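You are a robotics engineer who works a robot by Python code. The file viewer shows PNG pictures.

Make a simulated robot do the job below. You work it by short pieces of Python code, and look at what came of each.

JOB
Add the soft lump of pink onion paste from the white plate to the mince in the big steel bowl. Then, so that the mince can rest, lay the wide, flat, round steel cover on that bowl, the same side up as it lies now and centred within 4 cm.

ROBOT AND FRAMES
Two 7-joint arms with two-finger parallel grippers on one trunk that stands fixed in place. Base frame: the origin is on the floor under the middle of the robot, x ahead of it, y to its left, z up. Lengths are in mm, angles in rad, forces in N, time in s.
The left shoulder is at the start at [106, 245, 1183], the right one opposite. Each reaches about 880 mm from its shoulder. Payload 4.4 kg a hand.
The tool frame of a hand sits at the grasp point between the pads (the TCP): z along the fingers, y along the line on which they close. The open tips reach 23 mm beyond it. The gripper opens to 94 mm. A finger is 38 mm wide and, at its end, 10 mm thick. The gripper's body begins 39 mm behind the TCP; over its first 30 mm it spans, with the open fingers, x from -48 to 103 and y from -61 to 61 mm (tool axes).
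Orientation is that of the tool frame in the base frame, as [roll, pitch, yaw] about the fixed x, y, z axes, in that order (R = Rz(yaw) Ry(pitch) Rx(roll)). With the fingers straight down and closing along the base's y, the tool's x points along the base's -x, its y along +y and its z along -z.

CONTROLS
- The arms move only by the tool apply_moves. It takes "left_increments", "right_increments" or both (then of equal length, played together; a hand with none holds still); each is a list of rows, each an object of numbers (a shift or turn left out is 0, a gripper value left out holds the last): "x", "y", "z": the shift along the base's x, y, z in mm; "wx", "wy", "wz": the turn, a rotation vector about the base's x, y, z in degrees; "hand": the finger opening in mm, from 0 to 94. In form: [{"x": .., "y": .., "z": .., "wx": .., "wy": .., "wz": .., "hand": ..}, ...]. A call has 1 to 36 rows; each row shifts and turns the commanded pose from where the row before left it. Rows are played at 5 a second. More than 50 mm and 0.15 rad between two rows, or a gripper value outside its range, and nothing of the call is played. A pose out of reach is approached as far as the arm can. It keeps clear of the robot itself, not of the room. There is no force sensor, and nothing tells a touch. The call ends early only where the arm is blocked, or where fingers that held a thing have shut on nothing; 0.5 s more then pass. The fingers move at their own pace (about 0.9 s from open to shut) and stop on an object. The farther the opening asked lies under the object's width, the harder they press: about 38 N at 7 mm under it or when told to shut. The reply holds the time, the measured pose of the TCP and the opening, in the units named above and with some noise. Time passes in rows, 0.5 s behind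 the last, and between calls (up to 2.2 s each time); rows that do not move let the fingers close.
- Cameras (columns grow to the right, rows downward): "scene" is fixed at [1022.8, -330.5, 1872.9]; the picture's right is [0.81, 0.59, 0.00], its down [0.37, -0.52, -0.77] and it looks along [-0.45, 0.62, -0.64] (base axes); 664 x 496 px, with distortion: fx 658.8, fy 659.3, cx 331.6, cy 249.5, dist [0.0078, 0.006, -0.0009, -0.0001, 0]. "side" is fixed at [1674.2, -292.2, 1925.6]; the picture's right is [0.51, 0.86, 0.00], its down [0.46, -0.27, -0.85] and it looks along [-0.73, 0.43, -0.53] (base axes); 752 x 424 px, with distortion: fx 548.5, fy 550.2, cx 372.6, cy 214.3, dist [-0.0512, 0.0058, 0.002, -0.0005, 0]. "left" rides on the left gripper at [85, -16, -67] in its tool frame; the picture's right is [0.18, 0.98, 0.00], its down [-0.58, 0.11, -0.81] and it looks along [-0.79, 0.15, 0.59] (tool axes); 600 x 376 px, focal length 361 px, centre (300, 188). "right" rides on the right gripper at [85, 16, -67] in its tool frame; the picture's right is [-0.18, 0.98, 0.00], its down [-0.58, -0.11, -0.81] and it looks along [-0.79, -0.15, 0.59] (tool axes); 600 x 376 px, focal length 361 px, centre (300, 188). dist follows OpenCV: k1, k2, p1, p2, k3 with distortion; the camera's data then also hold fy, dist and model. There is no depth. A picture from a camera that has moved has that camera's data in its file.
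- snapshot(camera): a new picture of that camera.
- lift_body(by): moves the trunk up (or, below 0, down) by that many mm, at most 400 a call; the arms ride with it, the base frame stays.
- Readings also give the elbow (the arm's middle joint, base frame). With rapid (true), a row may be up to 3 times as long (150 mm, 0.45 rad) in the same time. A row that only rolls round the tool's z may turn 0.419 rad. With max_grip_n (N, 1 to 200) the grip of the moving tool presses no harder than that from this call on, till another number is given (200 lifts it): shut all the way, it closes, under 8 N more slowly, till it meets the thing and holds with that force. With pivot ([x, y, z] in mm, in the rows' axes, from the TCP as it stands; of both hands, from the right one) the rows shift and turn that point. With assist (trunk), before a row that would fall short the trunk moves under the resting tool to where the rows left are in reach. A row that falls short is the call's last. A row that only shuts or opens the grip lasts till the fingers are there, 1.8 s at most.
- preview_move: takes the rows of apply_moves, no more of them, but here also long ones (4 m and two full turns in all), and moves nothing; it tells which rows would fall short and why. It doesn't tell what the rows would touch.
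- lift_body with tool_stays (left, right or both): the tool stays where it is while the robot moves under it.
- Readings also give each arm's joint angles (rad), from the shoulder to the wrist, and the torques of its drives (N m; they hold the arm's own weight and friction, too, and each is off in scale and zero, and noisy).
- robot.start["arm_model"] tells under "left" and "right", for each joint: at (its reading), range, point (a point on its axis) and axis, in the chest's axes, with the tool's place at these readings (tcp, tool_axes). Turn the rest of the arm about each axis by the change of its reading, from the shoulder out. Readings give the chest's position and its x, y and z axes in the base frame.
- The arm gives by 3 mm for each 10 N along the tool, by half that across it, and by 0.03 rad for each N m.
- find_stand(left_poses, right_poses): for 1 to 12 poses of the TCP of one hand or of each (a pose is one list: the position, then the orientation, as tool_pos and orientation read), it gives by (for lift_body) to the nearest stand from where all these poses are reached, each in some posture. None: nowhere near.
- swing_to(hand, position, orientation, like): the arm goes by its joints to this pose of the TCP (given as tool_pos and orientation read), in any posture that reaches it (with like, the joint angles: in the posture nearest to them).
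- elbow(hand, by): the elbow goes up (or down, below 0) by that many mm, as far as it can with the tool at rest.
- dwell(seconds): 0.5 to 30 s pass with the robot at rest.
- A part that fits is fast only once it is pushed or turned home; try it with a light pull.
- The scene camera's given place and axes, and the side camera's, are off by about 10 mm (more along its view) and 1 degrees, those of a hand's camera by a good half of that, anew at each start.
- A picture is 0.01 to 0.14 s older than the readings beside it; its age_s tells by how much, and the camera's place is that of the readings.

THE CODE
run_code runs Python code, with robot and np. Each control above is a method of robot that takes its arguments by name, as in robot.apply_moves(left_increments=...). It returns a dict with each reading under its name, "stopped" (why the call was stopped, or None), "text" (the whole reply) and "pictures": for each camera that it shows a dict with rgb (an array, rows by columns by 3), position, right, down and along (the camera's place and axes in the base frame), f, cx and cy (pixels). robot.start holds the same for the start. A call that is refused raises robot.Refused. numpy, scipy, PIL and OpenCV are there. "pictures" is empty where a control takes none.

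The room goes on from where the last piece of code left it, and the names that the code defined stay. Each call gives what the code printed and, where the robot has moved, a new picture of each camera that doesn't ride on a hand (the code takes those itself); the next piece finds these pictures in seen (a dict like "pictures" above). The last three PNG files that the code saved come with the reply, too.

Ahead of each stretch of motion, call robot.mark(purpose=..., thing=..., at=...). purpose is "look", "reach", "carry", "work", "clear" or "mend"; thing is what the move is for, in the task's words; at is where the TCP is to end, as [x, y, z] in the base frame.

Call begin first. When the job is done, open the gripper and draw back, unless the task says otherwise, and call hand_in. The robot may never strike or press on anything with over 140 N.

Request:
begin()

```text
The code runs in /workdir/runs/start0.
time_s: 0.0
left_tool_pos: [326.8, 402.2, 1223.1]
left_orientation: [-3.14, 0.0, -3.141]
left_grip_width: 94.0
left_joint angles: [-0.239, 1.602, 1.168, 2.344, 2.142, -2.011, 0.871]
left_joint torques: [4.02, 14.7, 6.55, -4.3, -0.03, -0.02, 0.02]
left_elbow: [109.4, 617.9, 1221.2]
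right_tool_pos: [456.2, 55.0, 1279.8]
right_orientation: [3.141, 0.001, -3.141]
right_grip_width: 94.4
right_joint angles: [1.988, 0.576, -0.866, 1.819, -1.204, 1.943, -1.347]
right_joint torques: [21.45, 7.1, 9.79, 0.81, -0.28, 0.26, 0.28]
right_elbow: [496.6, -260.9, 1306.7]
trunk travel left (down, up): [-194.0, 195.0]
chest position: [90.6, -0.1, 1185.4]
chest axes: [[0.9721, 0.0004, -0.2344], [-0.0004, 1.0, 0.0], [0.2344, 0.0001, 0.9721]]
at 0 s; pictures: scene, side
```

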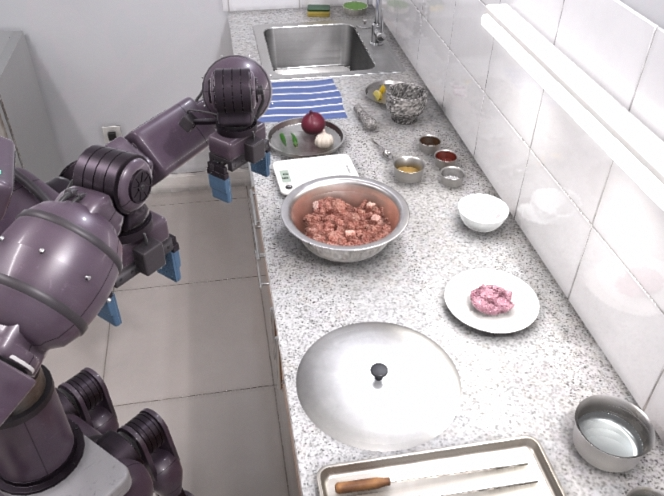

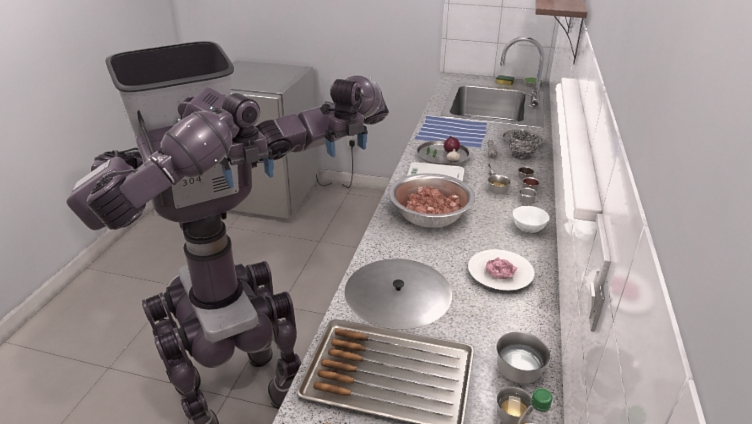

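```python
import cv2, json
from PIL import Image
print(robot.start.keys())
print(robot.start['arm_model'])
P={}
for c in ['scene','side','left','right']:
    r=robot.snapshot(camera=c)
    p=r['pictures'][c]; P[c]=p
    print(c,{k:v for k,v in p.items() if k!='rgb'})
def sv(im,name,s=1,box=None):
    if box: im=im[box[1]:box[3],box[0]:box[2]]
    Image.fromarray(cv2.resize(np.ascontiguousarray(im),None,fx=s,fy=s,interpolation=cv2.INTER_CUBIC)).save(name)
sv(np.vstack([P['left']['rgb'],P['right']['rgb']]),'hands.png',1.5)
sv(P['scene']['rgb'],'scene.png',3.5,(260,150,580,470))
sv(P['side']['rgb'],'side.png',5,(330,150,570,350))
```

```text
dict_keys(['stopped', 'text', 'time_s', 'left_tool_pos', 'left_orientation', 'left_grip_width', 'left_joint angles', 'left_joint torques', 'left_elbow', 'right_tool_pos', 'right_orientation', 'right_grip_width', 'right_joint angles', 'right_joint torques', 'right_elbow', 'trunk travel left (down, up)', 'chest position', 'chest axes', 'pictures', 'arm_model'])
{'left': {'at': [-0.23876, 1.60239, 1.16728, 2.34398, 2.14065, -2.0101, 0.87074], 'range': [[-1.15192, 2.96706], [-0.40143, 2.56563], [-2.56563, 2.56563], [0.03491, 2.51327], [-2.86234, 2.86234], [-2.00713, 2.00713], [-3.00197, 3.00197]], 'point': [[20.0, 170.8, 0.0], [14.8, 244.6, 0.6], [7.8, 356.6, 5.0], [10.1, 618.2, 40.7], [73.4, 564.3, 120.2], [183.1, 401.6, 249.5], [196.0, 401.6, 196.0]], 'axis': [[0.0, -0.9553, -0.2955], [0.9716, 0.0699, -0.226], [0.0627, -0.9973, -0.0388], [0.804, 0.0735, -0.5901], [-0.467, 0.6924, -0.55], [-0.7437, -0.644, -0.1793], [-0.2344, 0.0, 0.9722]], 'slides': [False, False, False, False, False, False, False], 'tcp': [221.1, 401.6, 92.0], 'tool_axes': [[-0.9722, 0.0003, -0.2344], [0.0003, 1.0, 0.0001], [0.2344, 0.0, -0.9722]]}, 'right': {'at': [1.98723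, 0.57509, -0.86603, 1.81863, -1.2048, 1.94325, -1.34705], 'range': [[-1.15192, 2.96706], [-0.40143, 2.56563], [-2.56563, 2.56563], [0.03491, 2.51327], [-2.86234, 2.86234], [-2.00713, 2.00713], [-3.00197, 3.00197]], 'point': [[20.0, -170.8, 0.0], [40.0, -235.7, 29.3], [138.8, -251.9, 80.1], [367.2, -261.3, 212.2], [362.0, -158.3, 263.2], [294.7, 55.1, 335.0], [307.5, 55.1, 281.5]], 'axis': [[0.0, -0.9553, 0.2955], [0.4045, -0.2703, -0.8737], [0.8801, -0.1445, 0.4522], [-0.4691, -0.4109, 0.7817], [-0.2864, 0.9081, 0.3054], [-0.9479, -0.2223, -0.228], [0.2338, 0.0001, -0.9723]], 'slides': [False, False, False, False, False, False, False], 'tcp': [332.6, 55.1, 177.5], 'tool_axes': [[-0.9723, -0.0005, -0.2338], [-0.0005, 1.0, -0.0001], [0.2338, 0.0001, -0.9723]]}}
scene {'position': array([1022.8, -330.5, 1872.9]), 'right': array([0.81  , 0.5865, 0.    ]), 'down': array([ 0.3733, -0.5156, -0.7712]), 'along': array([-0.4523,  0.6247, -0.6366]), 'f': 658.8, 'cx': 331.6, 'cy': 249.5, 'fy': 659.3, 'dist': array([ 0.0078,  0.006 , -0.0009, -0.0001,  0.    ]), 'model': 'radial', 'age_s': 0.114}
side {'position': array([1674.2, -292.2, 1925.6]), 'right': array([0.5074, 0.8617, 0.    ]), 'down': array([ 0.4603, -0.271 , -0.8454]), 'along': array([-0.7285,  0.4289, -0.5342]), 'f': 548.5, 'cx': 372.6, 'cy': 214.3, 'fy': 550.2, 'dist': array([-0.0512,  0.0058,  0.002 , -0.0005,  0.    ]), 'model': 'radial', 'age_s': 0.096}
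left {'position': array([ 241.9,  385.1, 1290.1]), 'right': array([-0.1851,  0.9827,  0.0018]), 'down': array([0.5814, 0.108 , 0.8064]), 'along': array([ 0.7923,  0.1503, -0.5914]), 'f': 360.7, 'cx': 300.0, 'cy': 188.0, 'age_s': 0.03}
right {'position': array([ 372.4,   70.4, 1346.9]), 'right': array([ 0.1815,  0.9834, -0.001 ]), 'down': array([ 0.5822, -0.1066,  0.806 ]), 'along': array([ 0.7926, -0.1469, -0.5918]), 'f': 360.7, 'cx': 300.0, 'cy': 188.0, 'age_s': 0.03}
at 0 s; pictures: hands.png, scene.png, side.png
```

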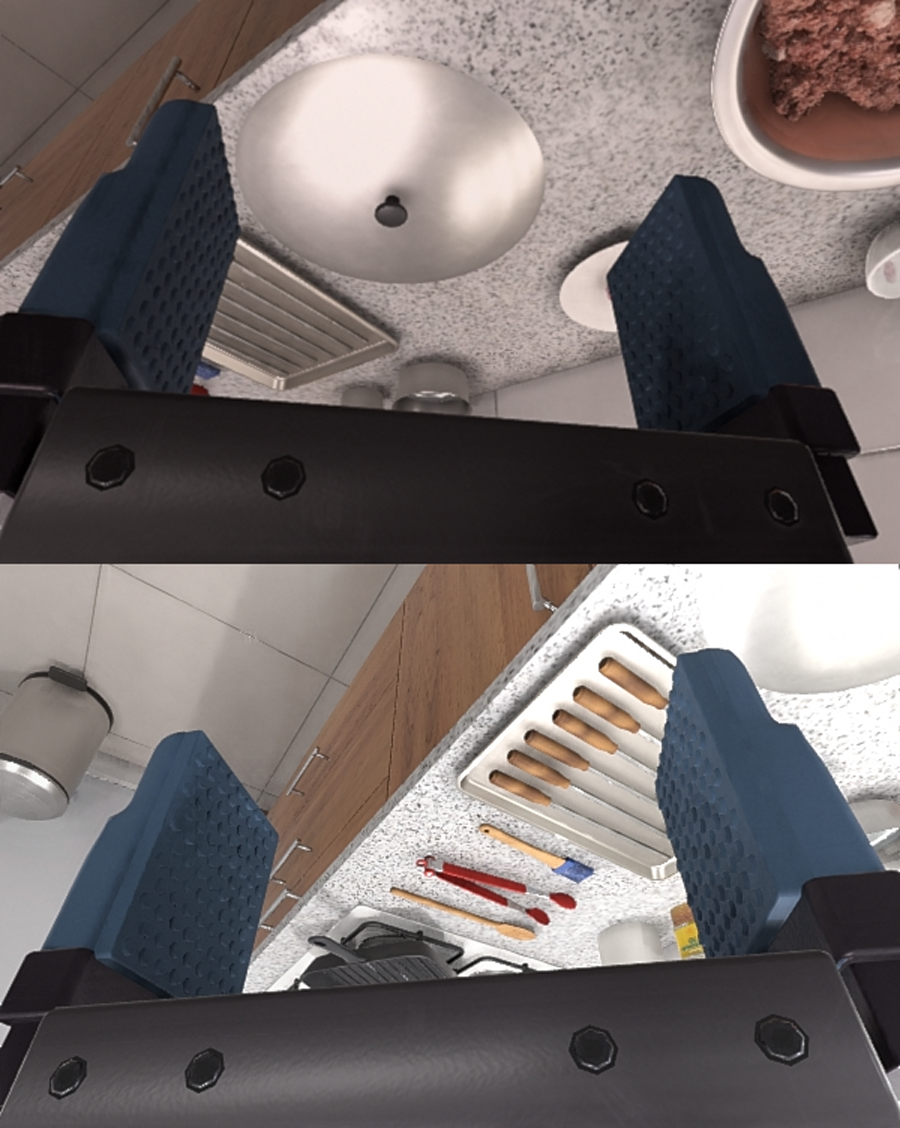

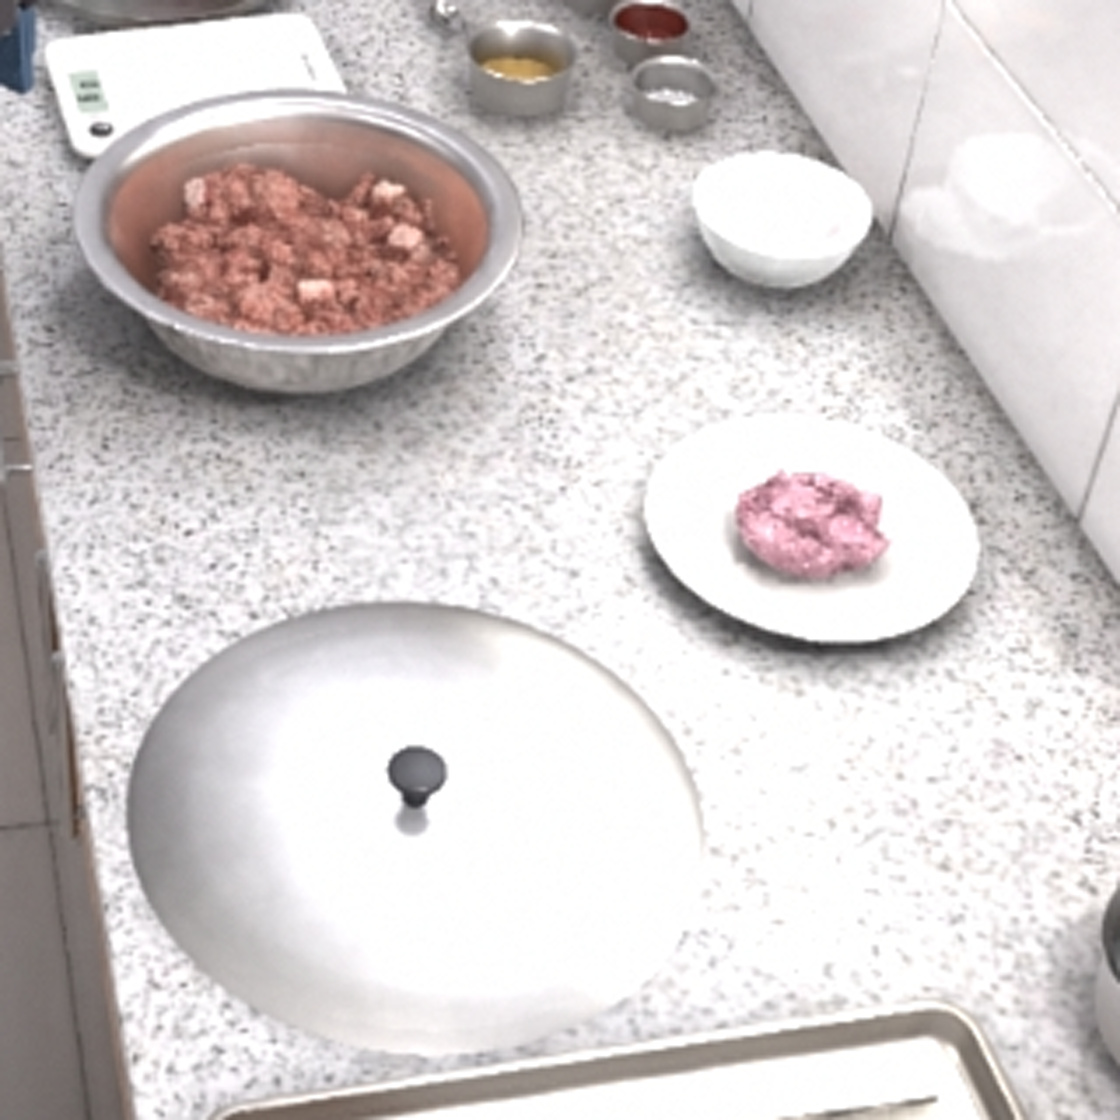

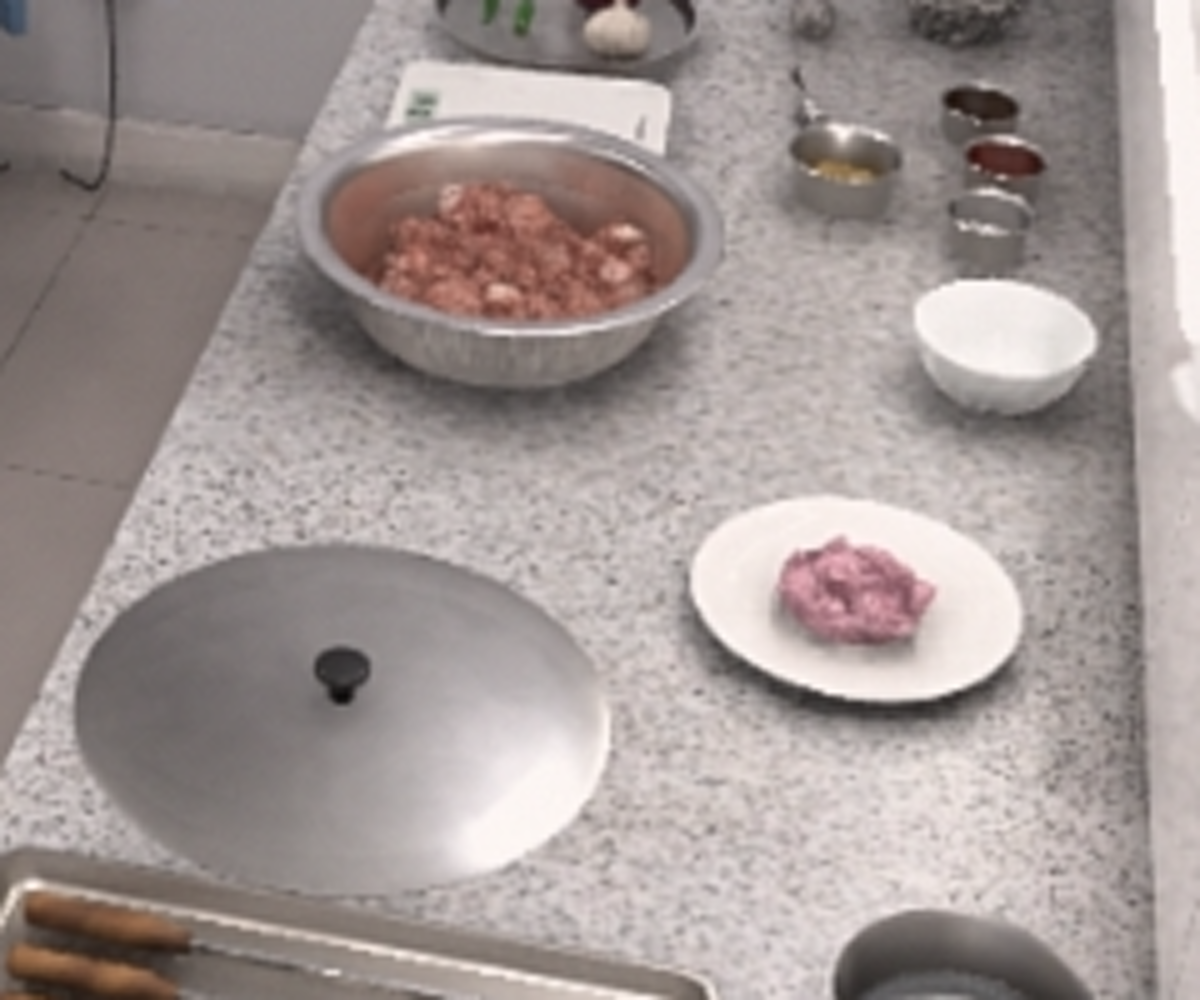

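```python
from scipy.spatial.transform import Rotation as Rot
from scipy.optimize import least_squares
def KD(p):
    K=np.array([[p['f'],0,p['cx']],[0,p.get('fy',p['f']),p['cy']],[0,0,1.]])
    return K,np.array(p.get('dist',np.zeros(5)),float)
def Rc(p): return np.array([p['right'],p['down'],p['along']])
def ray(p,uv):
    K,D=KD(p); n=cv2.undistortPoints(np.array([[uv]],float),K,D)[0,0]
    d=Rc(p).T@np.array([n[0],n[1],1]); return np.array(p['position'],float),d/np.linalg.norm(d)
def proj(p,X):
    X=np.atleast_2d(X).astype(float);K,D=KD(p)
    Xc=(X-p['position'])@Rc(p).T
    return cv2.projectPoints(Xc,np.zeros(3),np.zeros(3),K,D)[0][:,0]
def tri(obs):
    A=np.zeros((3,3));b=np.zeros(3);rs=[ray(p,uv) for p,uv in obs]
    for o,d in rs:
        M=np.eye(3)-np.outer(d,d);A+=M;b+=M@o
    X=np.linalg.solve(A,b)
    return X.round(1),[round(np.linalg.norm(np.cross(X-o,d)),1) for o,d in rs]
def onz(p,uv,z):
    o,d=ray(p,uv);return o+d*(z-o[2])/d[2]
sc=lambda u,v:(260+(u+.5)/3.5-.5,150+(v+.5)/3.5-.5)
sd=lambda u,v:(330+(u+.5)/5-.5,150+(v+.5)/5-.5)
lf=lambda u,v:((u+.5)/1.5-.5,(v+.5)/1.5-.5)
print('knob',tri([(P['scene'],sc(417,769)),(P['side'],sd(342,665))]))
print('knob',tri([(P['scene'],sc(417,769)),(P['side'],sd(342,665)),(P['left'],lf(391,213))]))
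print('paste',tri([(P['scene'],sc(810,522)),(P['side'],sd(854,592))]))
print('fat',tri([(P['scene'],sc(388,190)),(P['side'],sd(622,233))]))
print('fat',tri([(P['scene'],sc(314,289)),(P['side'],sd(500,294))]))
def fitc(obs,x0):
    def res(x):
        return [np.linalg.norm(onz(p,uv,x[2])[:2]-x[:2])-x[3] for p,uv in obs]
    s=least_squares(res,x0);return s.x.round(1),np.round(s.fun,1)
bowl_sc=[(76,222),(300,90),(523,220),(300,352),(150,311),(450,316),(140,128),(450,123)]
bowl_sd=[(297,215),(510,117),(724,238),(520,336),(370,297),(660,307),(370,139),(660,152)]
print('bowl',fitc([(P['scene'],sc(*u)) for u in bowl_sc]+[(P['side'],sd(*u)) for u in bowl_sd],[350,700,1000,150]))
lid_sc=[(127,810),(400,601),(703,830),(440,1054),(200,671),(620,686),(200,966)]
lid_sd=[(75,710),(330,543),(610,725),(350,894),(150,592),(530,599),(530,843)]
lid_l=[(237,160),(375,54),(545,180),(400,283),(300,255),(500,252),(490,90)]
print('lid',fitc([(P['scene'],sc(*u)) for u in lid_sc]+[(P['side'],sd(*u)) for u in lid_sd]+[(P['left'],lf(*u)) for u in lid_l],[600,300,900,150]))
pl_sc=[(644,510),(790,415),(979,545),(840,641),(700,600),(930,615)]
pl_sd=[(690,580),(830,495),(1022,615),(880,702),(750,665),(980,675)]
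print('plate',fitc([(P['scene'],sc(*u)) for u in pl_sc]+[(P['side'],sd(*u)) for u in pl_sd],[600,600,900,100]))
sv(P['scene']['rgb'],'scene.png',2)
sv(P['side']['rgb'],'side.png',2)
sv(P['left']['rgb'],'left.png',2.5)
```

```text
knob (array([592.3, 429.6, 853.6]), [np.float64(6.7), np.float64(6.7)])
knob (array([632. , 394.9, 909.8]), [np.float64(20.1), np.float64(11.9), np.float64(11.1)])
paste (array([679.1, 768. , 833.9]), [np.float64(6.1), np.float64(6.1)])
fat (array([264.7, 897.5, 851.6]), [np.float64(7.2), np.float64(7.2)])
fat (array([287.7, 765.5, 850. ]), [np.float64(7.4), np.float64(7.4)])
bowl (array([272.6, 775. , 907.9, 157.8]), array([  8.8, -14.1,  -5.5,  11.3,   8.7,   2.3,  -3.3, -12. ,  -9.5,
         9.7,   7.8,  -3. , -14.2,  -1.3,  -1.4,  15.7]))
lid (array([637.6, 390.3, 881.5, 157.1]), array([ 21.6,   0.3, -23.7,  -2.1,  15.4, -23.4,  14.2, -12.9,  -3.2,
        11.1,   2.3, -11.5,   6.1,   6.1, -13.7, -11.2,   8.2,  11.7,
         0.1,   9.5,  -4.7]))
plate (array([681.2, 761. , 839.8, 106. ]), array([ 3. , -8.9, -1.5,  6.3,  8.8, -0.1, -7.7,  6.7,  6.2, -3.3, -7.8,
       -1.8]))
at 0 s; pictures: scene.png, side.png, left.png
```

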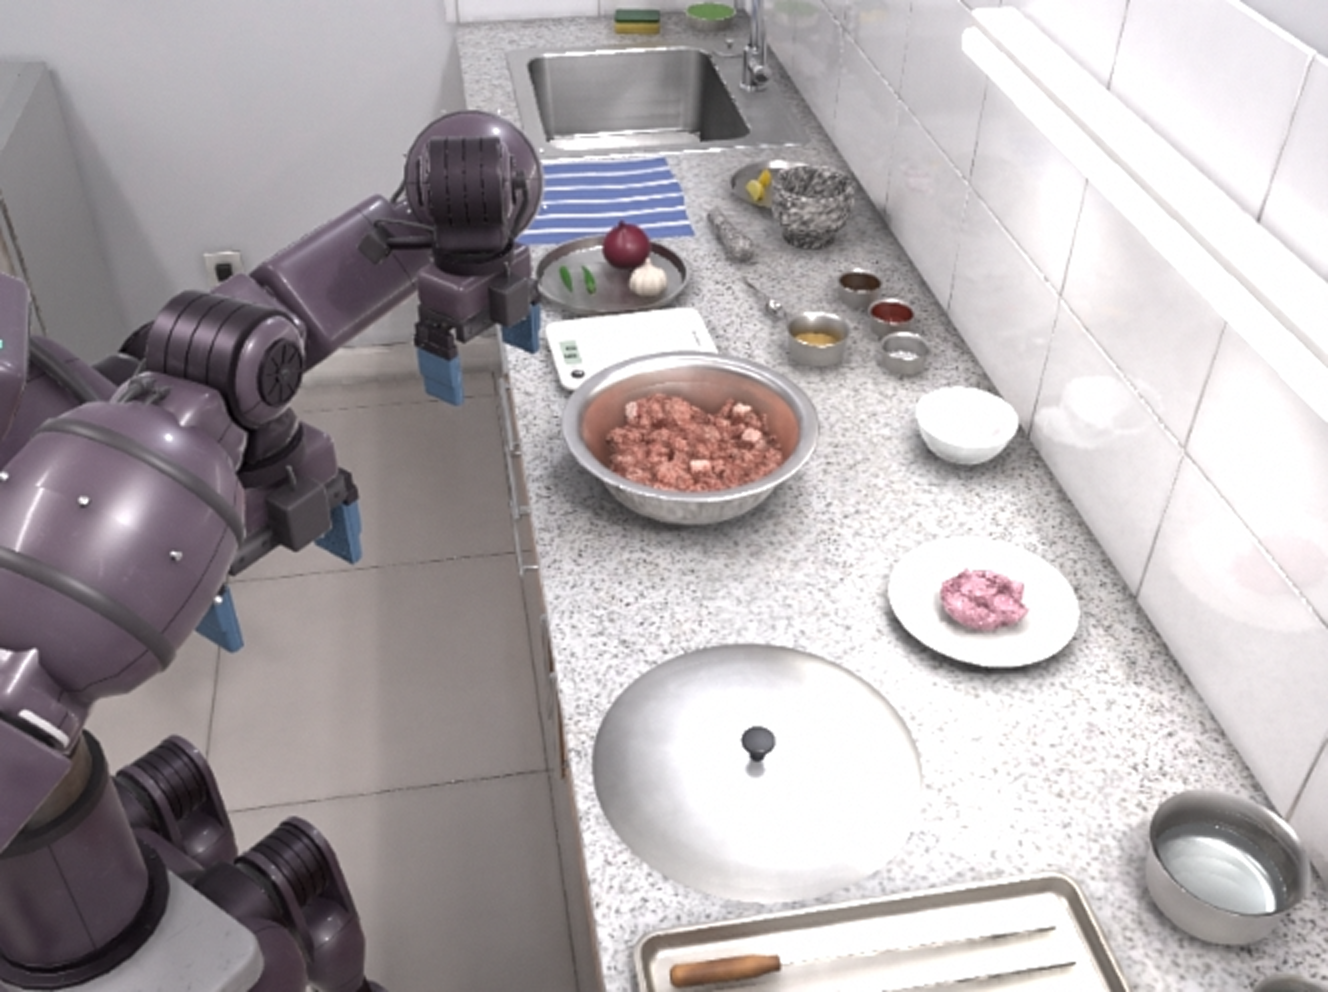

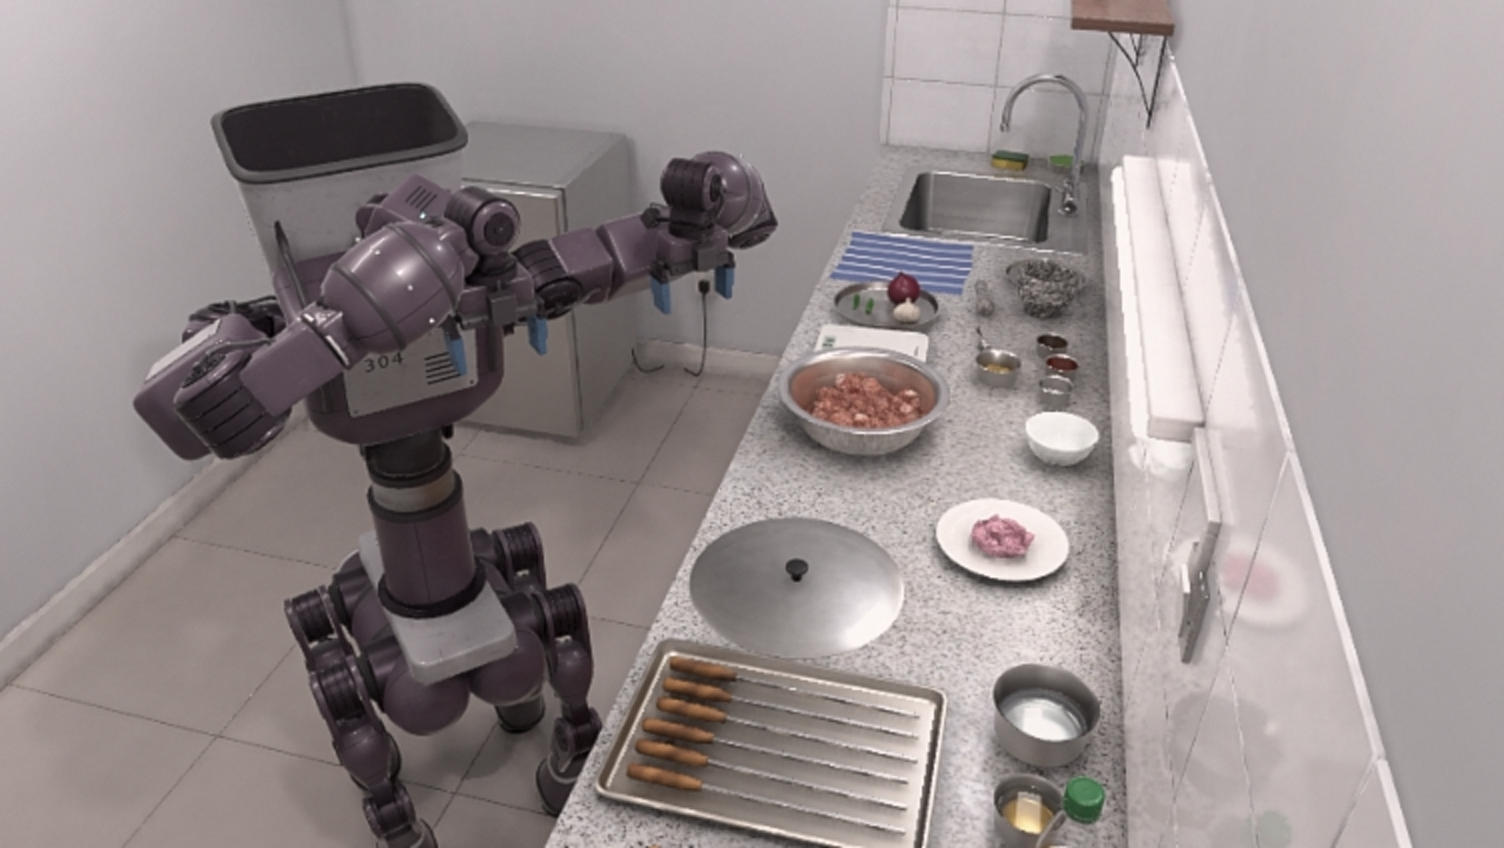

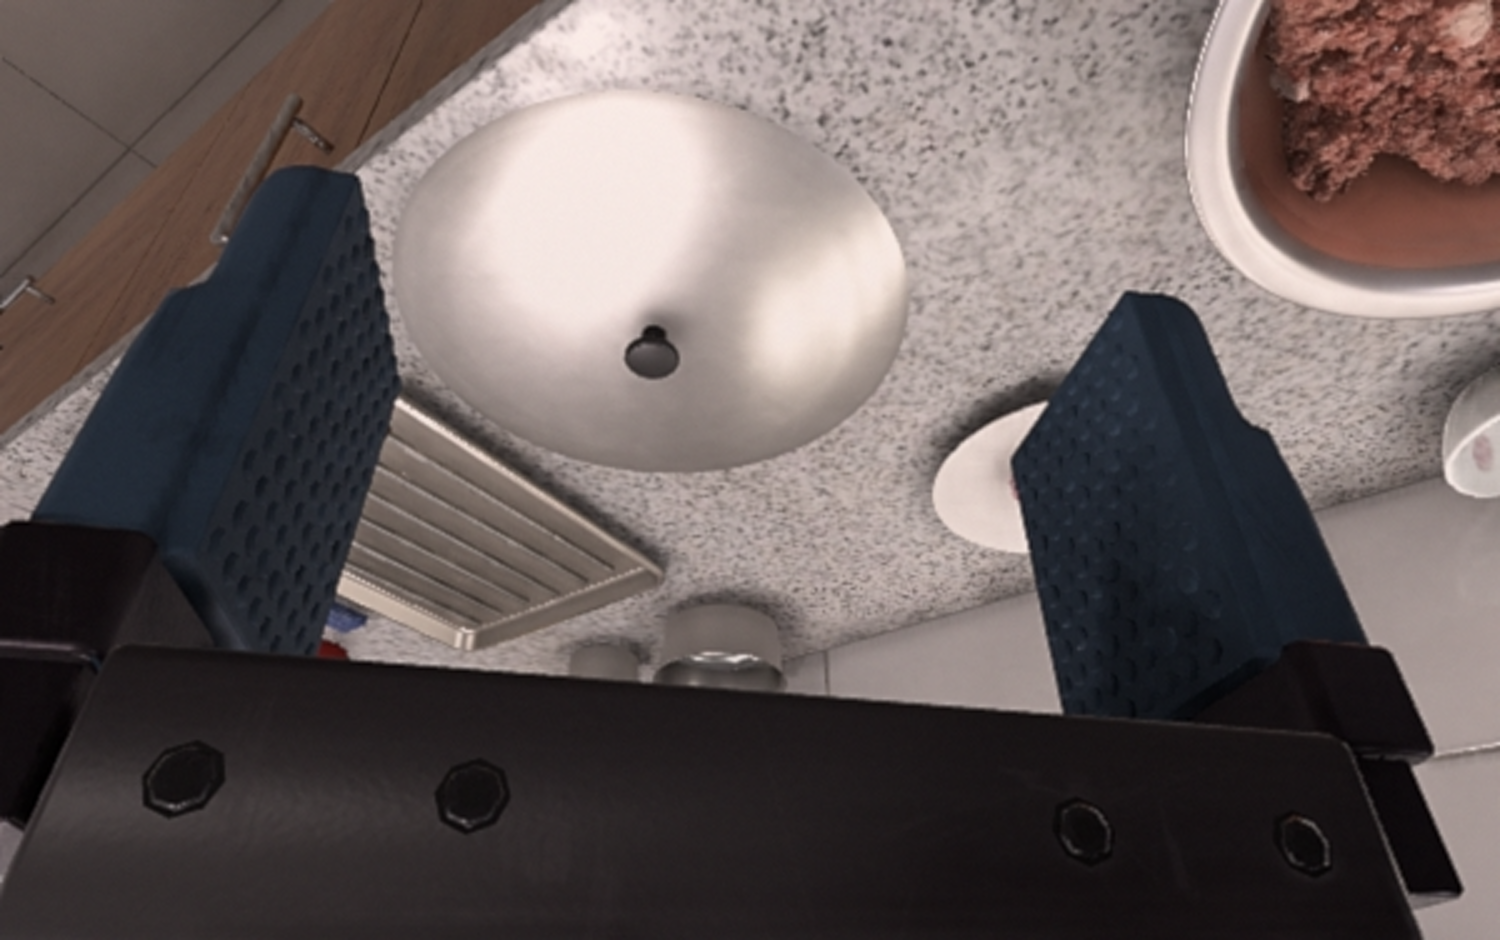

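```python
def crop(p,box,s,pts=None,grid=True):
    im=cv2.resize(np.ascontiguousarray(p['rgb'][box[1]:box[3],box[0]:box[2]]),None,fx=s,fy=s,interpolation=cv2.INTER_CUBIC)
    if pts is not None:
        for uv in proj(p,pts):
            cv2.circle(im,(int(round((uv[0]-box[0]+.5)*s-.5)),int(round((uv[1]-box[1]+.5)*s-.5))),2,(0,255,0),-1)
    return im
S=robot.start
tips=[]
for h in ['left','right']:
    R=Rot.from_euler('xyz',S[h+'_orientation']).as_matrix()
    for y in (-57,-47,47,57):
        for x in (-19,19):
            tips.append(np.array(S[h+'_tool_pos'])+R@[x,y,23])
tips=np.array(tips)
Image.fromarray(crop(P['scene'],(85,135,285,335),6,tips)).save('a.png')
Image.fromarray(crop(P['side'],(210,115,380,200),8,tips)).save('b.png')
Image.fromarray(np.vstack([crop(P['left'],(0,0,600,300),2.5,tips[:8]),crop(P['right'],(0,0,600,300),2.5,tips[8:])])).save('c.png')
```

```text
at 0 s; pictures: a.png, b.png, c.png
```

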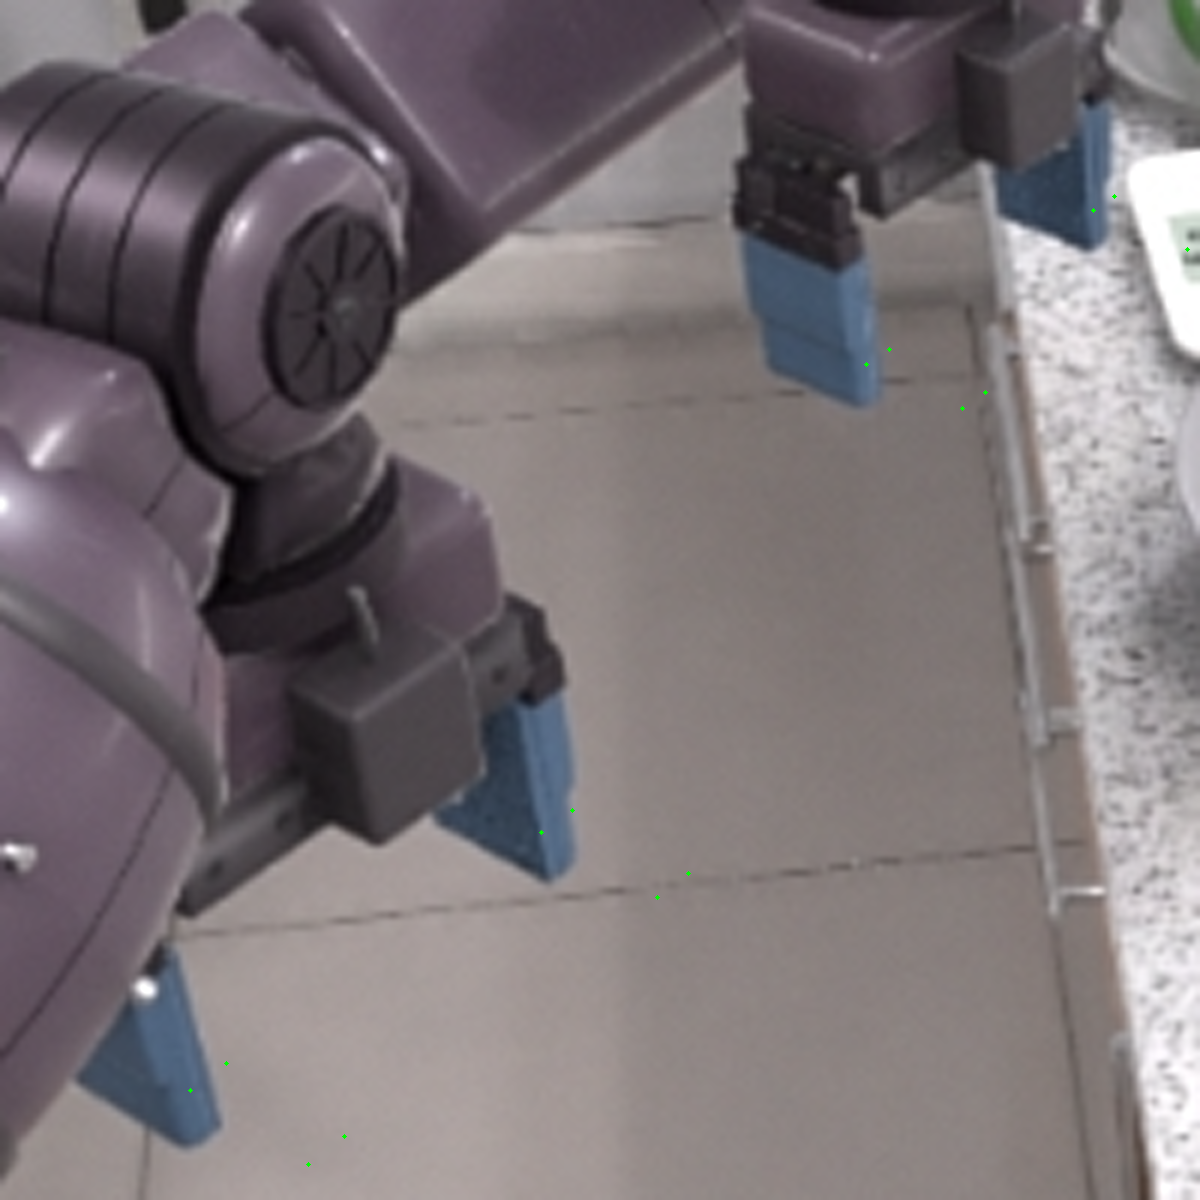

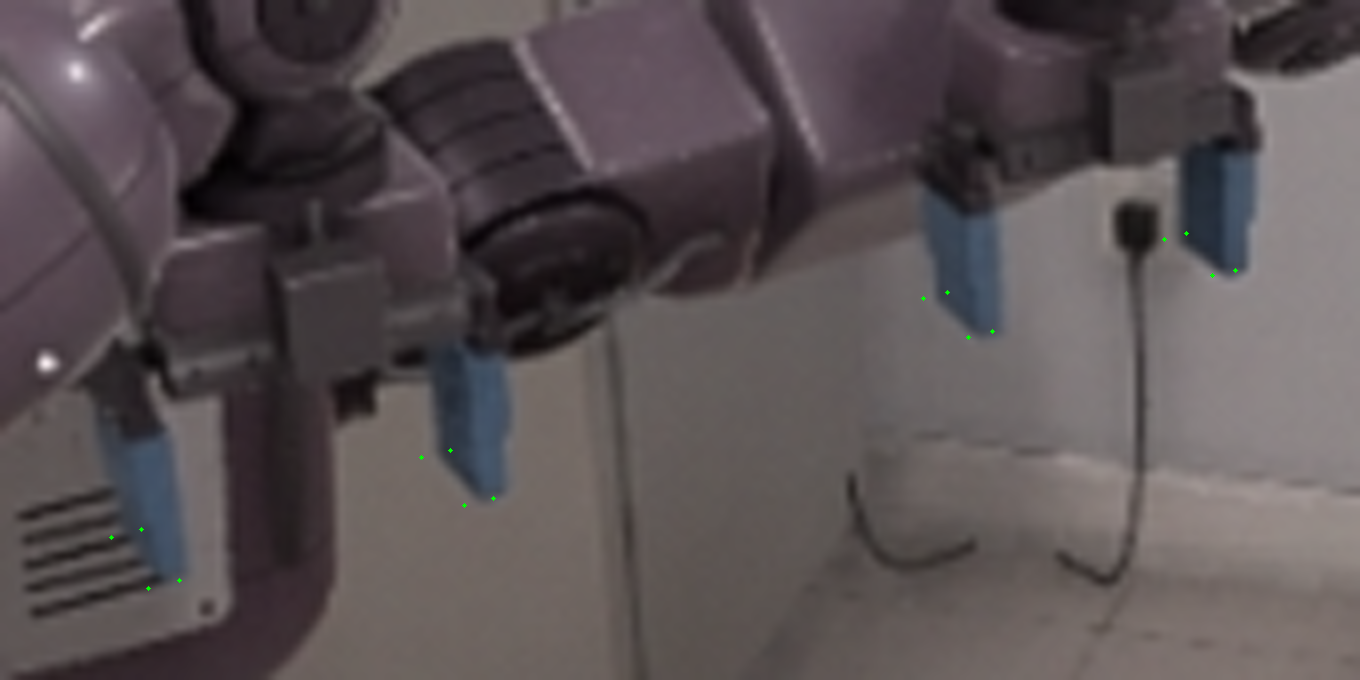

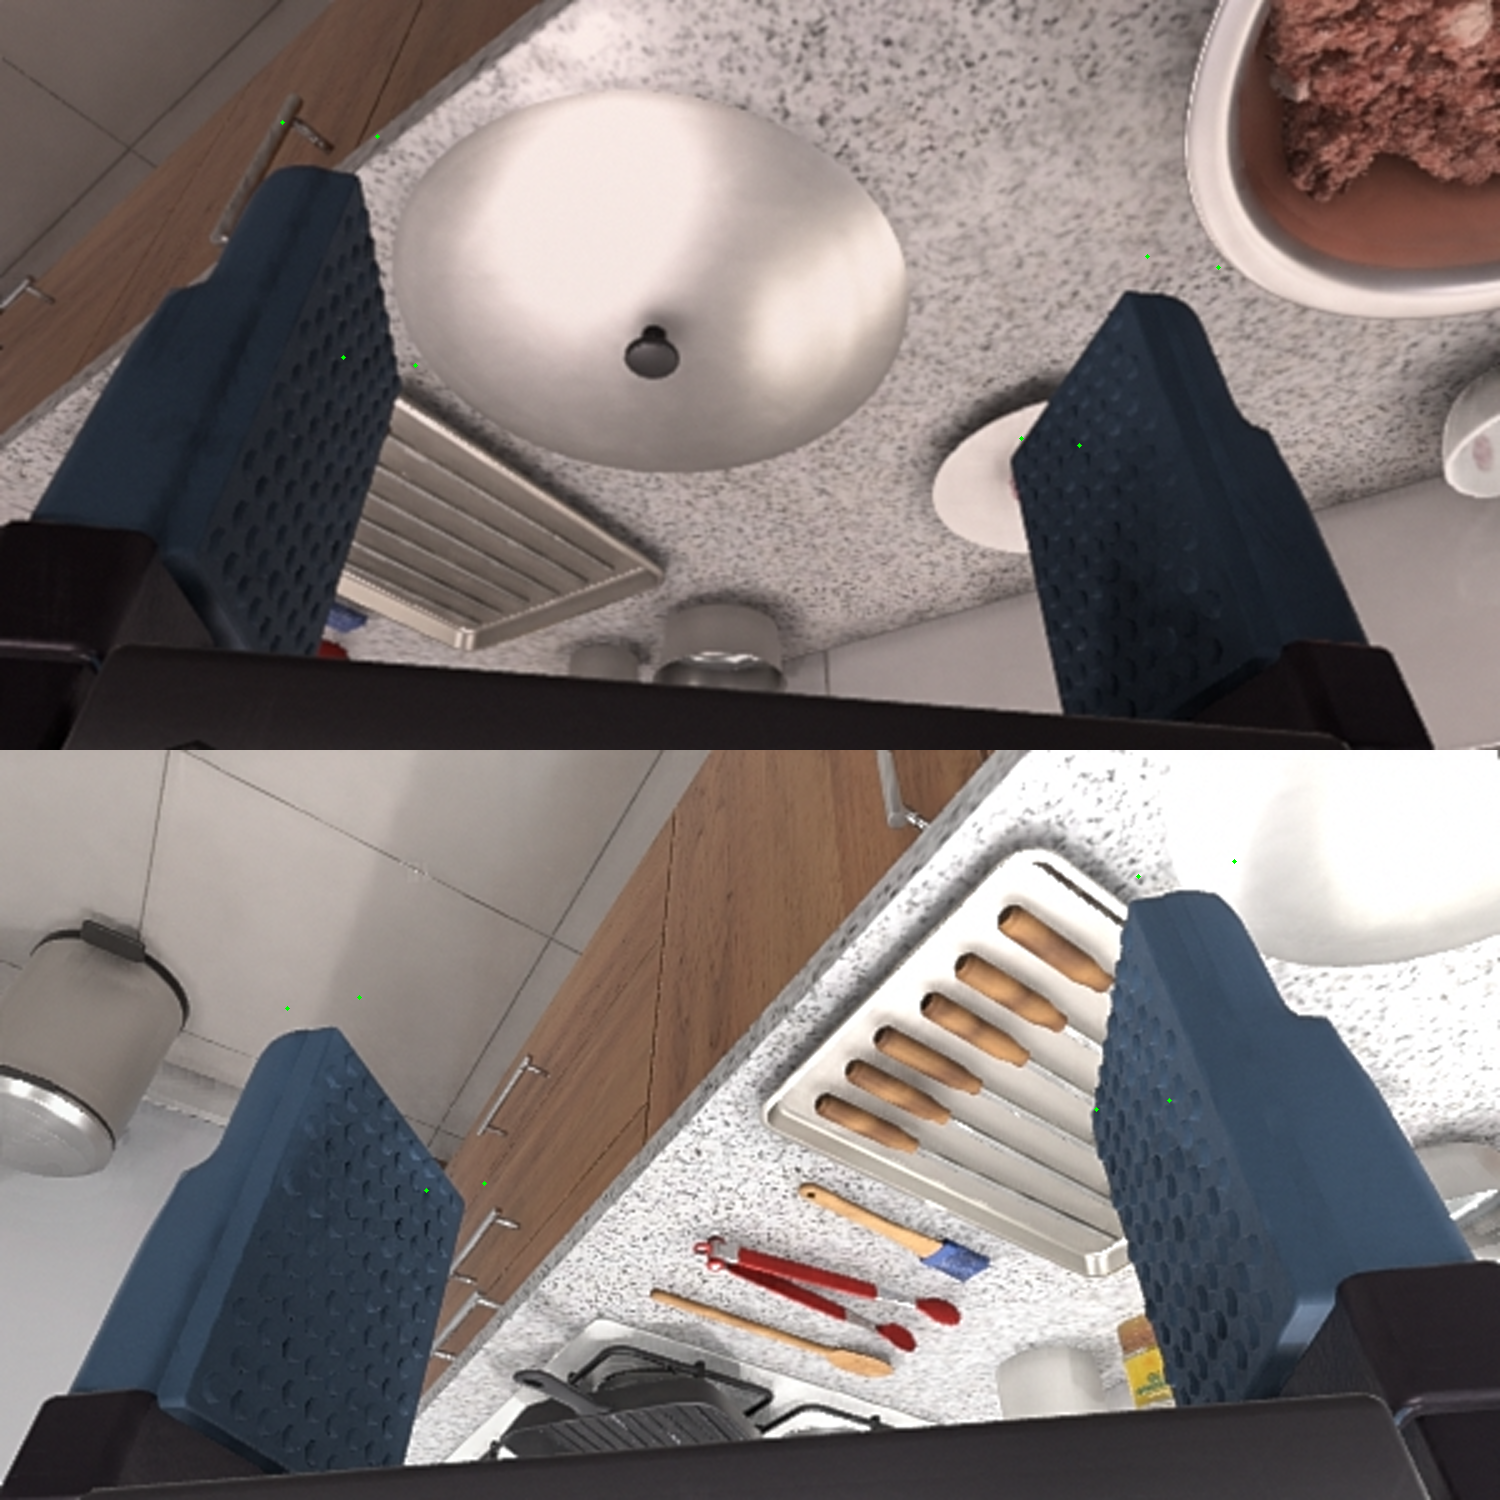

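```python
def cv(box,s): return lambda u,v:(box[0]+(u+.5)/s-.5,box[1]+(v+.5)/s-.5)
a=cv((85,135),6); b=cv((210,115),8); c25=cv((0,0),2.5); c2=cv((0,0),2)
def pose(r,h): return np.array(r[h+'_tool_pos'],float),Rot.from_euler('xyz',r[h+'_orientation']).as_matrix()
# views: name -> (pic, cam, toolR)
V={'scene':(P['scene'],'scene',None),'side':(P['side'],'side',None),'l0':(P['left'],'left',None),'r0':(P['right'],'right',None)}
PL,PR=pose(S,'left'),pose(S,'right')
# finger obs: view, pose, (sx,y), uv  (sx in tool axes)
FO=[('scene',PR,(-1,-57),a(187,1150)),('scene',PR,(-1,-47),a(221,1128)),('scene',PR,(1,-57),a(76,1082)),
('scene',PR,(-1,47),a(549,884)),('scene',PR,(-1,57),a(577,863)),('scene',PR,(1,47),a(437,820)),
('scene',PL,(-1,-57),a(860,410)),('scene',PL,(-1,-47),a(882,397)),('scene',PL,(1,-57),a(768,367)),
('scene',PL,(-1,47),a(1088,252)),('scene',PL,(-1,57),a(1109,240)),('scene',PL,(1,47),a(998,215)),
('side',PR,(-1,-57),b(160,583)),('side',PR,(-1,-47),b(187,575)),('side',PR,(-1,47),b(480,500)),('side',PR,(-1,57),b(507,493)),('side',PR,(1,47),b(438,452)),
('side',PL,(-1,-57),b(980,336)),('side',PL,(-1,-47),b(1003,331)),('side',PL,(1,-57),b(938,296)),('side',PL,(-1,47),b(1227,275)),('side',PL,(-1,57),b(1249,270)),('side',PL,(1,47),b(1182,240)),
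('l0',PL,(1,-47),c25(358,175)),('l0',PL,(-1,-47),c25(400,388)),('l0',PL,(1,47),c25(1128,291)),('l0',PL,(-1,47),c25(1012,459)),
('r0',PR,(1,-47),c25(334,277)),('r0',PR,(-1,-47),c25(463,452)),('r0',PR,(1,47),c25(1130,151)),('r0',PR,(-1,47),c25(1093,375))]
PT={'knob':[('scene',sc(417,770)),('side',sd(342,666)),('l0',c25(652,357))],
'fat1':[('scene',sc(388,190)),('side',sd(622,233))],
'fat2':[('scene',sc(314,289)),('side',sd(500,294))],
'fat3':[('scene',sc(406,237)),('side',sd(615,270))],
'sk1':[('scene',c2(673,975)),('side',c2(671,664)),('r0',c25(1008,166))],
'onion':[('scene',c2(626,246)),('side',c2(903,289))],
'garlic':[('scene',c2(647,281)),('side',c2(906,313))],
'sponge':[('scene',c2(637,21)),('side',c2(1010,161))],
}
CI={'bowl':[('scene',sc(*u)) for u in bowl_sc]+[('side',sd(*u)) for u in bowl_sd]+[('l0',c25(*u)) for u in [(1222,0),(1186,150),(1215,245),(1300,302),(1420,317)]],
'lid':[('scene',sc(*u)) for u in lid_sc]+[('side',sd(*u)) for u in lid_sd]+[('l0',lf(*u)) for u in lid_l],
'plate':[('scene',sc(*u)) for u in pl_sc]+[('side',sd(*u)) for u in pl_sd]+[('l0',c25(*u)) for u in [(932,495),(1020,553),(1045,402),(960,445)]]}
C0={'bowl':[300,750,950,150],'lid':[637,390,880,157],'plate':[700,730,880,100]}
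cams=['scene','side','left','right']
def corr(p,x):
    q=dict(p); R=Rc(p); U,_,Vt=np.linalg.svd(R); R=U@Vt
    q['position']=np.array(p['position'])+R.T@x[:3]
    R2=Rot.from_rotvec(np.radians(x[3:6])).as_matrix()@R
    q['right'],q['down'],q['along']=R2; return q
def bundle(verbose=True):
    pk=list(PT);ck=list(CI)
    x0=np.r_[np.zeros(24),18,22,np.concatenate([tri([(V[v][0],uv) for v,uv in PT[k]])[0] for k in pk]),np.concatenate([C0[k] for k in ck])]
    def un(x):
        cc={c:x[6*i:6*i+6] for i,c in enumerate(cams)}
        W={v:corr(V[v][0],cc[V[v][1]]) for v in V}
        pts={k:x[26+3*i:29+3*i] for i,k in enumerate(pk)};o=26+3*len(pk)
        cs={k:x[o+4*i:o+4*i+4] for i,k in enumerate(ck)}
        return cc,W,pts,cs
    def res(x,d=None):
        cc,W,pts,cs=un(x);out={}
        out['prior']=np.concatenate([cc[c]/(np.array([8,8,14,.9,.9,.9])*(1 if c in('scene','side') else .5)) for c in cams]+[[(x[24]-18)/1,(x[25]-22.5)/1]])
        out['fing']=np.concatenate([(proj(W[v],po[0]+po[1]@[s[0]*x[24],s[1],x[25]])[0]-uv)/(1 if V[v][1] in('scene','side') else 4) for v,po,s,uv in FO])
        for k in pk: out[k]=np.concatenate([(proj(W[v],pts[k])[0]-uv)/.8 for v,uv in PT[k]])
        for k in ck:
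            q=cs[k];rr=[]
            for v,uv in CI[k]:
                X=onz(W[v],uv,q[2]); rr.append((np.linalg.norm(X[:2]-q[:2])-q[3])/(np.linalg.norm(X-W[v]['position'])/W[v]['f']*.8+.5))
            out[k]=np.array(rr)
        if d is not None: d.update(out)
        return np.concatenate(list(out.values()))
    s=least_squares(res,x0,loss='soft_l1');d={};res(s.x,d);cc,W,pts,cs=un(s.x)
    sdv=np.sqrt(np.diag(np.linalg.inv(s.jac.T@s.jac)));_,_,sp,scs=un(sdv)
    if verbose:
        for c in cams: print(c,cc[c].round(2))
        print(s.x[24:26],'fing',np.abs(d['fing']).max().round(1))
        for k in pk: print(k,pts[k].round(1),sp[k].round(1),np.abs(d[k]).max().round(1))
        for k in ck: print(k,cs[k].round(1),scs[k].round(1),np.abs(d[k]).max().round(1))
    return cc,W,pts,cs
cc,W,pts,cs=bundle()
print('paste',tri([(W['scene'],sc(810,522)),(W['side'],sd(854,592))]))
```

```text
scene [ 8.67  9.23 -2.47 -0.51 -1.01  0.06]
side [ 1.66 -3.32 -1.77  0.07  0.19  0.47]
left [ 3.07 -2.72 -0.41 -0.16  0.46  0.02]
right [ 1.93 -2.55  2.79 -0.12 -0.   -0.07]
[18.13185535 22.22430157] fing 1.1
knob [642.1 399.1 909.3] [2.  2.4 2.8] 0.2
fat1 [354.7 818.7 932.9] [7.1 9.4 8.2] 0.4
fat2 [372.2 699.8 927. ] [6.6 8.1 7.9] 0.3
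fat3 [392.7 782.8 930.7] [6.5 8.6 7.8] 0.2
sk1 [710.6 161.  891.5] [2.4 2.4 4. ] 0.8
onion [ -24.7 1093.4  917.4] [14.5 16.1 11.7] 0.2
garlic [  44.8 1050.8  900.7] [12.9 14.7 11.2] 0.0
sponge [-613.9 1930.5  896.2] [34.9 41.7 19.6] 0.3
bowl [342.1 726.6 964.3 149.4] [2.1 2.9 2.8 1.1] 1.4
lid [642.3 398.8 880.5 155.7] [2.  2.5 2.8 0.8] 2.3
plate [728.8 714.2 900.3 100.3] [2.2 4.  3.5 0.9] 1.5
paste (array([730.1, 712.9, 901.7]), [np.float64(0.1), np.float64(0.1)])
at 0 s; pictures: none, as the robot has not moved
```

```python
acc={}
for c in ['scene','side']:
    acc[c]=np.mean([robot.snapshot(camera=c)['pictures'][c]['rgb'].astype(float) for i in range(6)],0).astype(np.uint8)
    W[c]['rgb']=acc[c]
th=np.linspace(0,2*np.pi,24,endpoint=False)
def circ(c,r,n=24):
    th=np.linspace(0,2*np.pi,n,endpoint=False);return np.c_[c[0]+r*np.cos(th),c[1]+r*np.sin(th),np.full(n,c[2])]
Image.fromarray(np.vstack([crop(W['scene'],(440,265,545,338),10,circ([730,713,897],47)),crop(W['side'],(466,248,536,294),15,circ([730,713,897],47))])).save('a.png')
Image.fromarray(np.hstack([crop(W['scene'],(364,358,394,390),16),crop(W['side'],(384,270,414,302),16),crop(W['l0'],(246,124,276,156),16)])).save('b.png')
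def toolR(az,tilt,roll=0):
    # fingers lean toward azimuth az by tilt; tool x points back toward the robot
    R0=np.diag([-1.,1,-1])
    return Rot.from_euler('z',az,degrees=True).as_matrix()@Rot.from_euler('y',-tilt,degrees=True).as_matrix()@R0@Rot.from_euler('z',roll,degrees=True).as_matrix()
def p6(p,R): return [float(v) for v in p]+[float(v) for v in Rot.from_matrix(R).as_euler('xyz')]
for tilt in (0,10,20,30,40):
    r=robot.find_stand(left_poses=[p6([730,713,910],toolR(37,tilt)),p6([730,713,990],toolR(37,tilt))])
    print(tilt,r['text'])
```

```text
0 by: None
10 by: None
20 by: -100.0
30 by: -100.0
40 by: -100.0
at 0 s; pictures: scene, side, a.png, b.png
```

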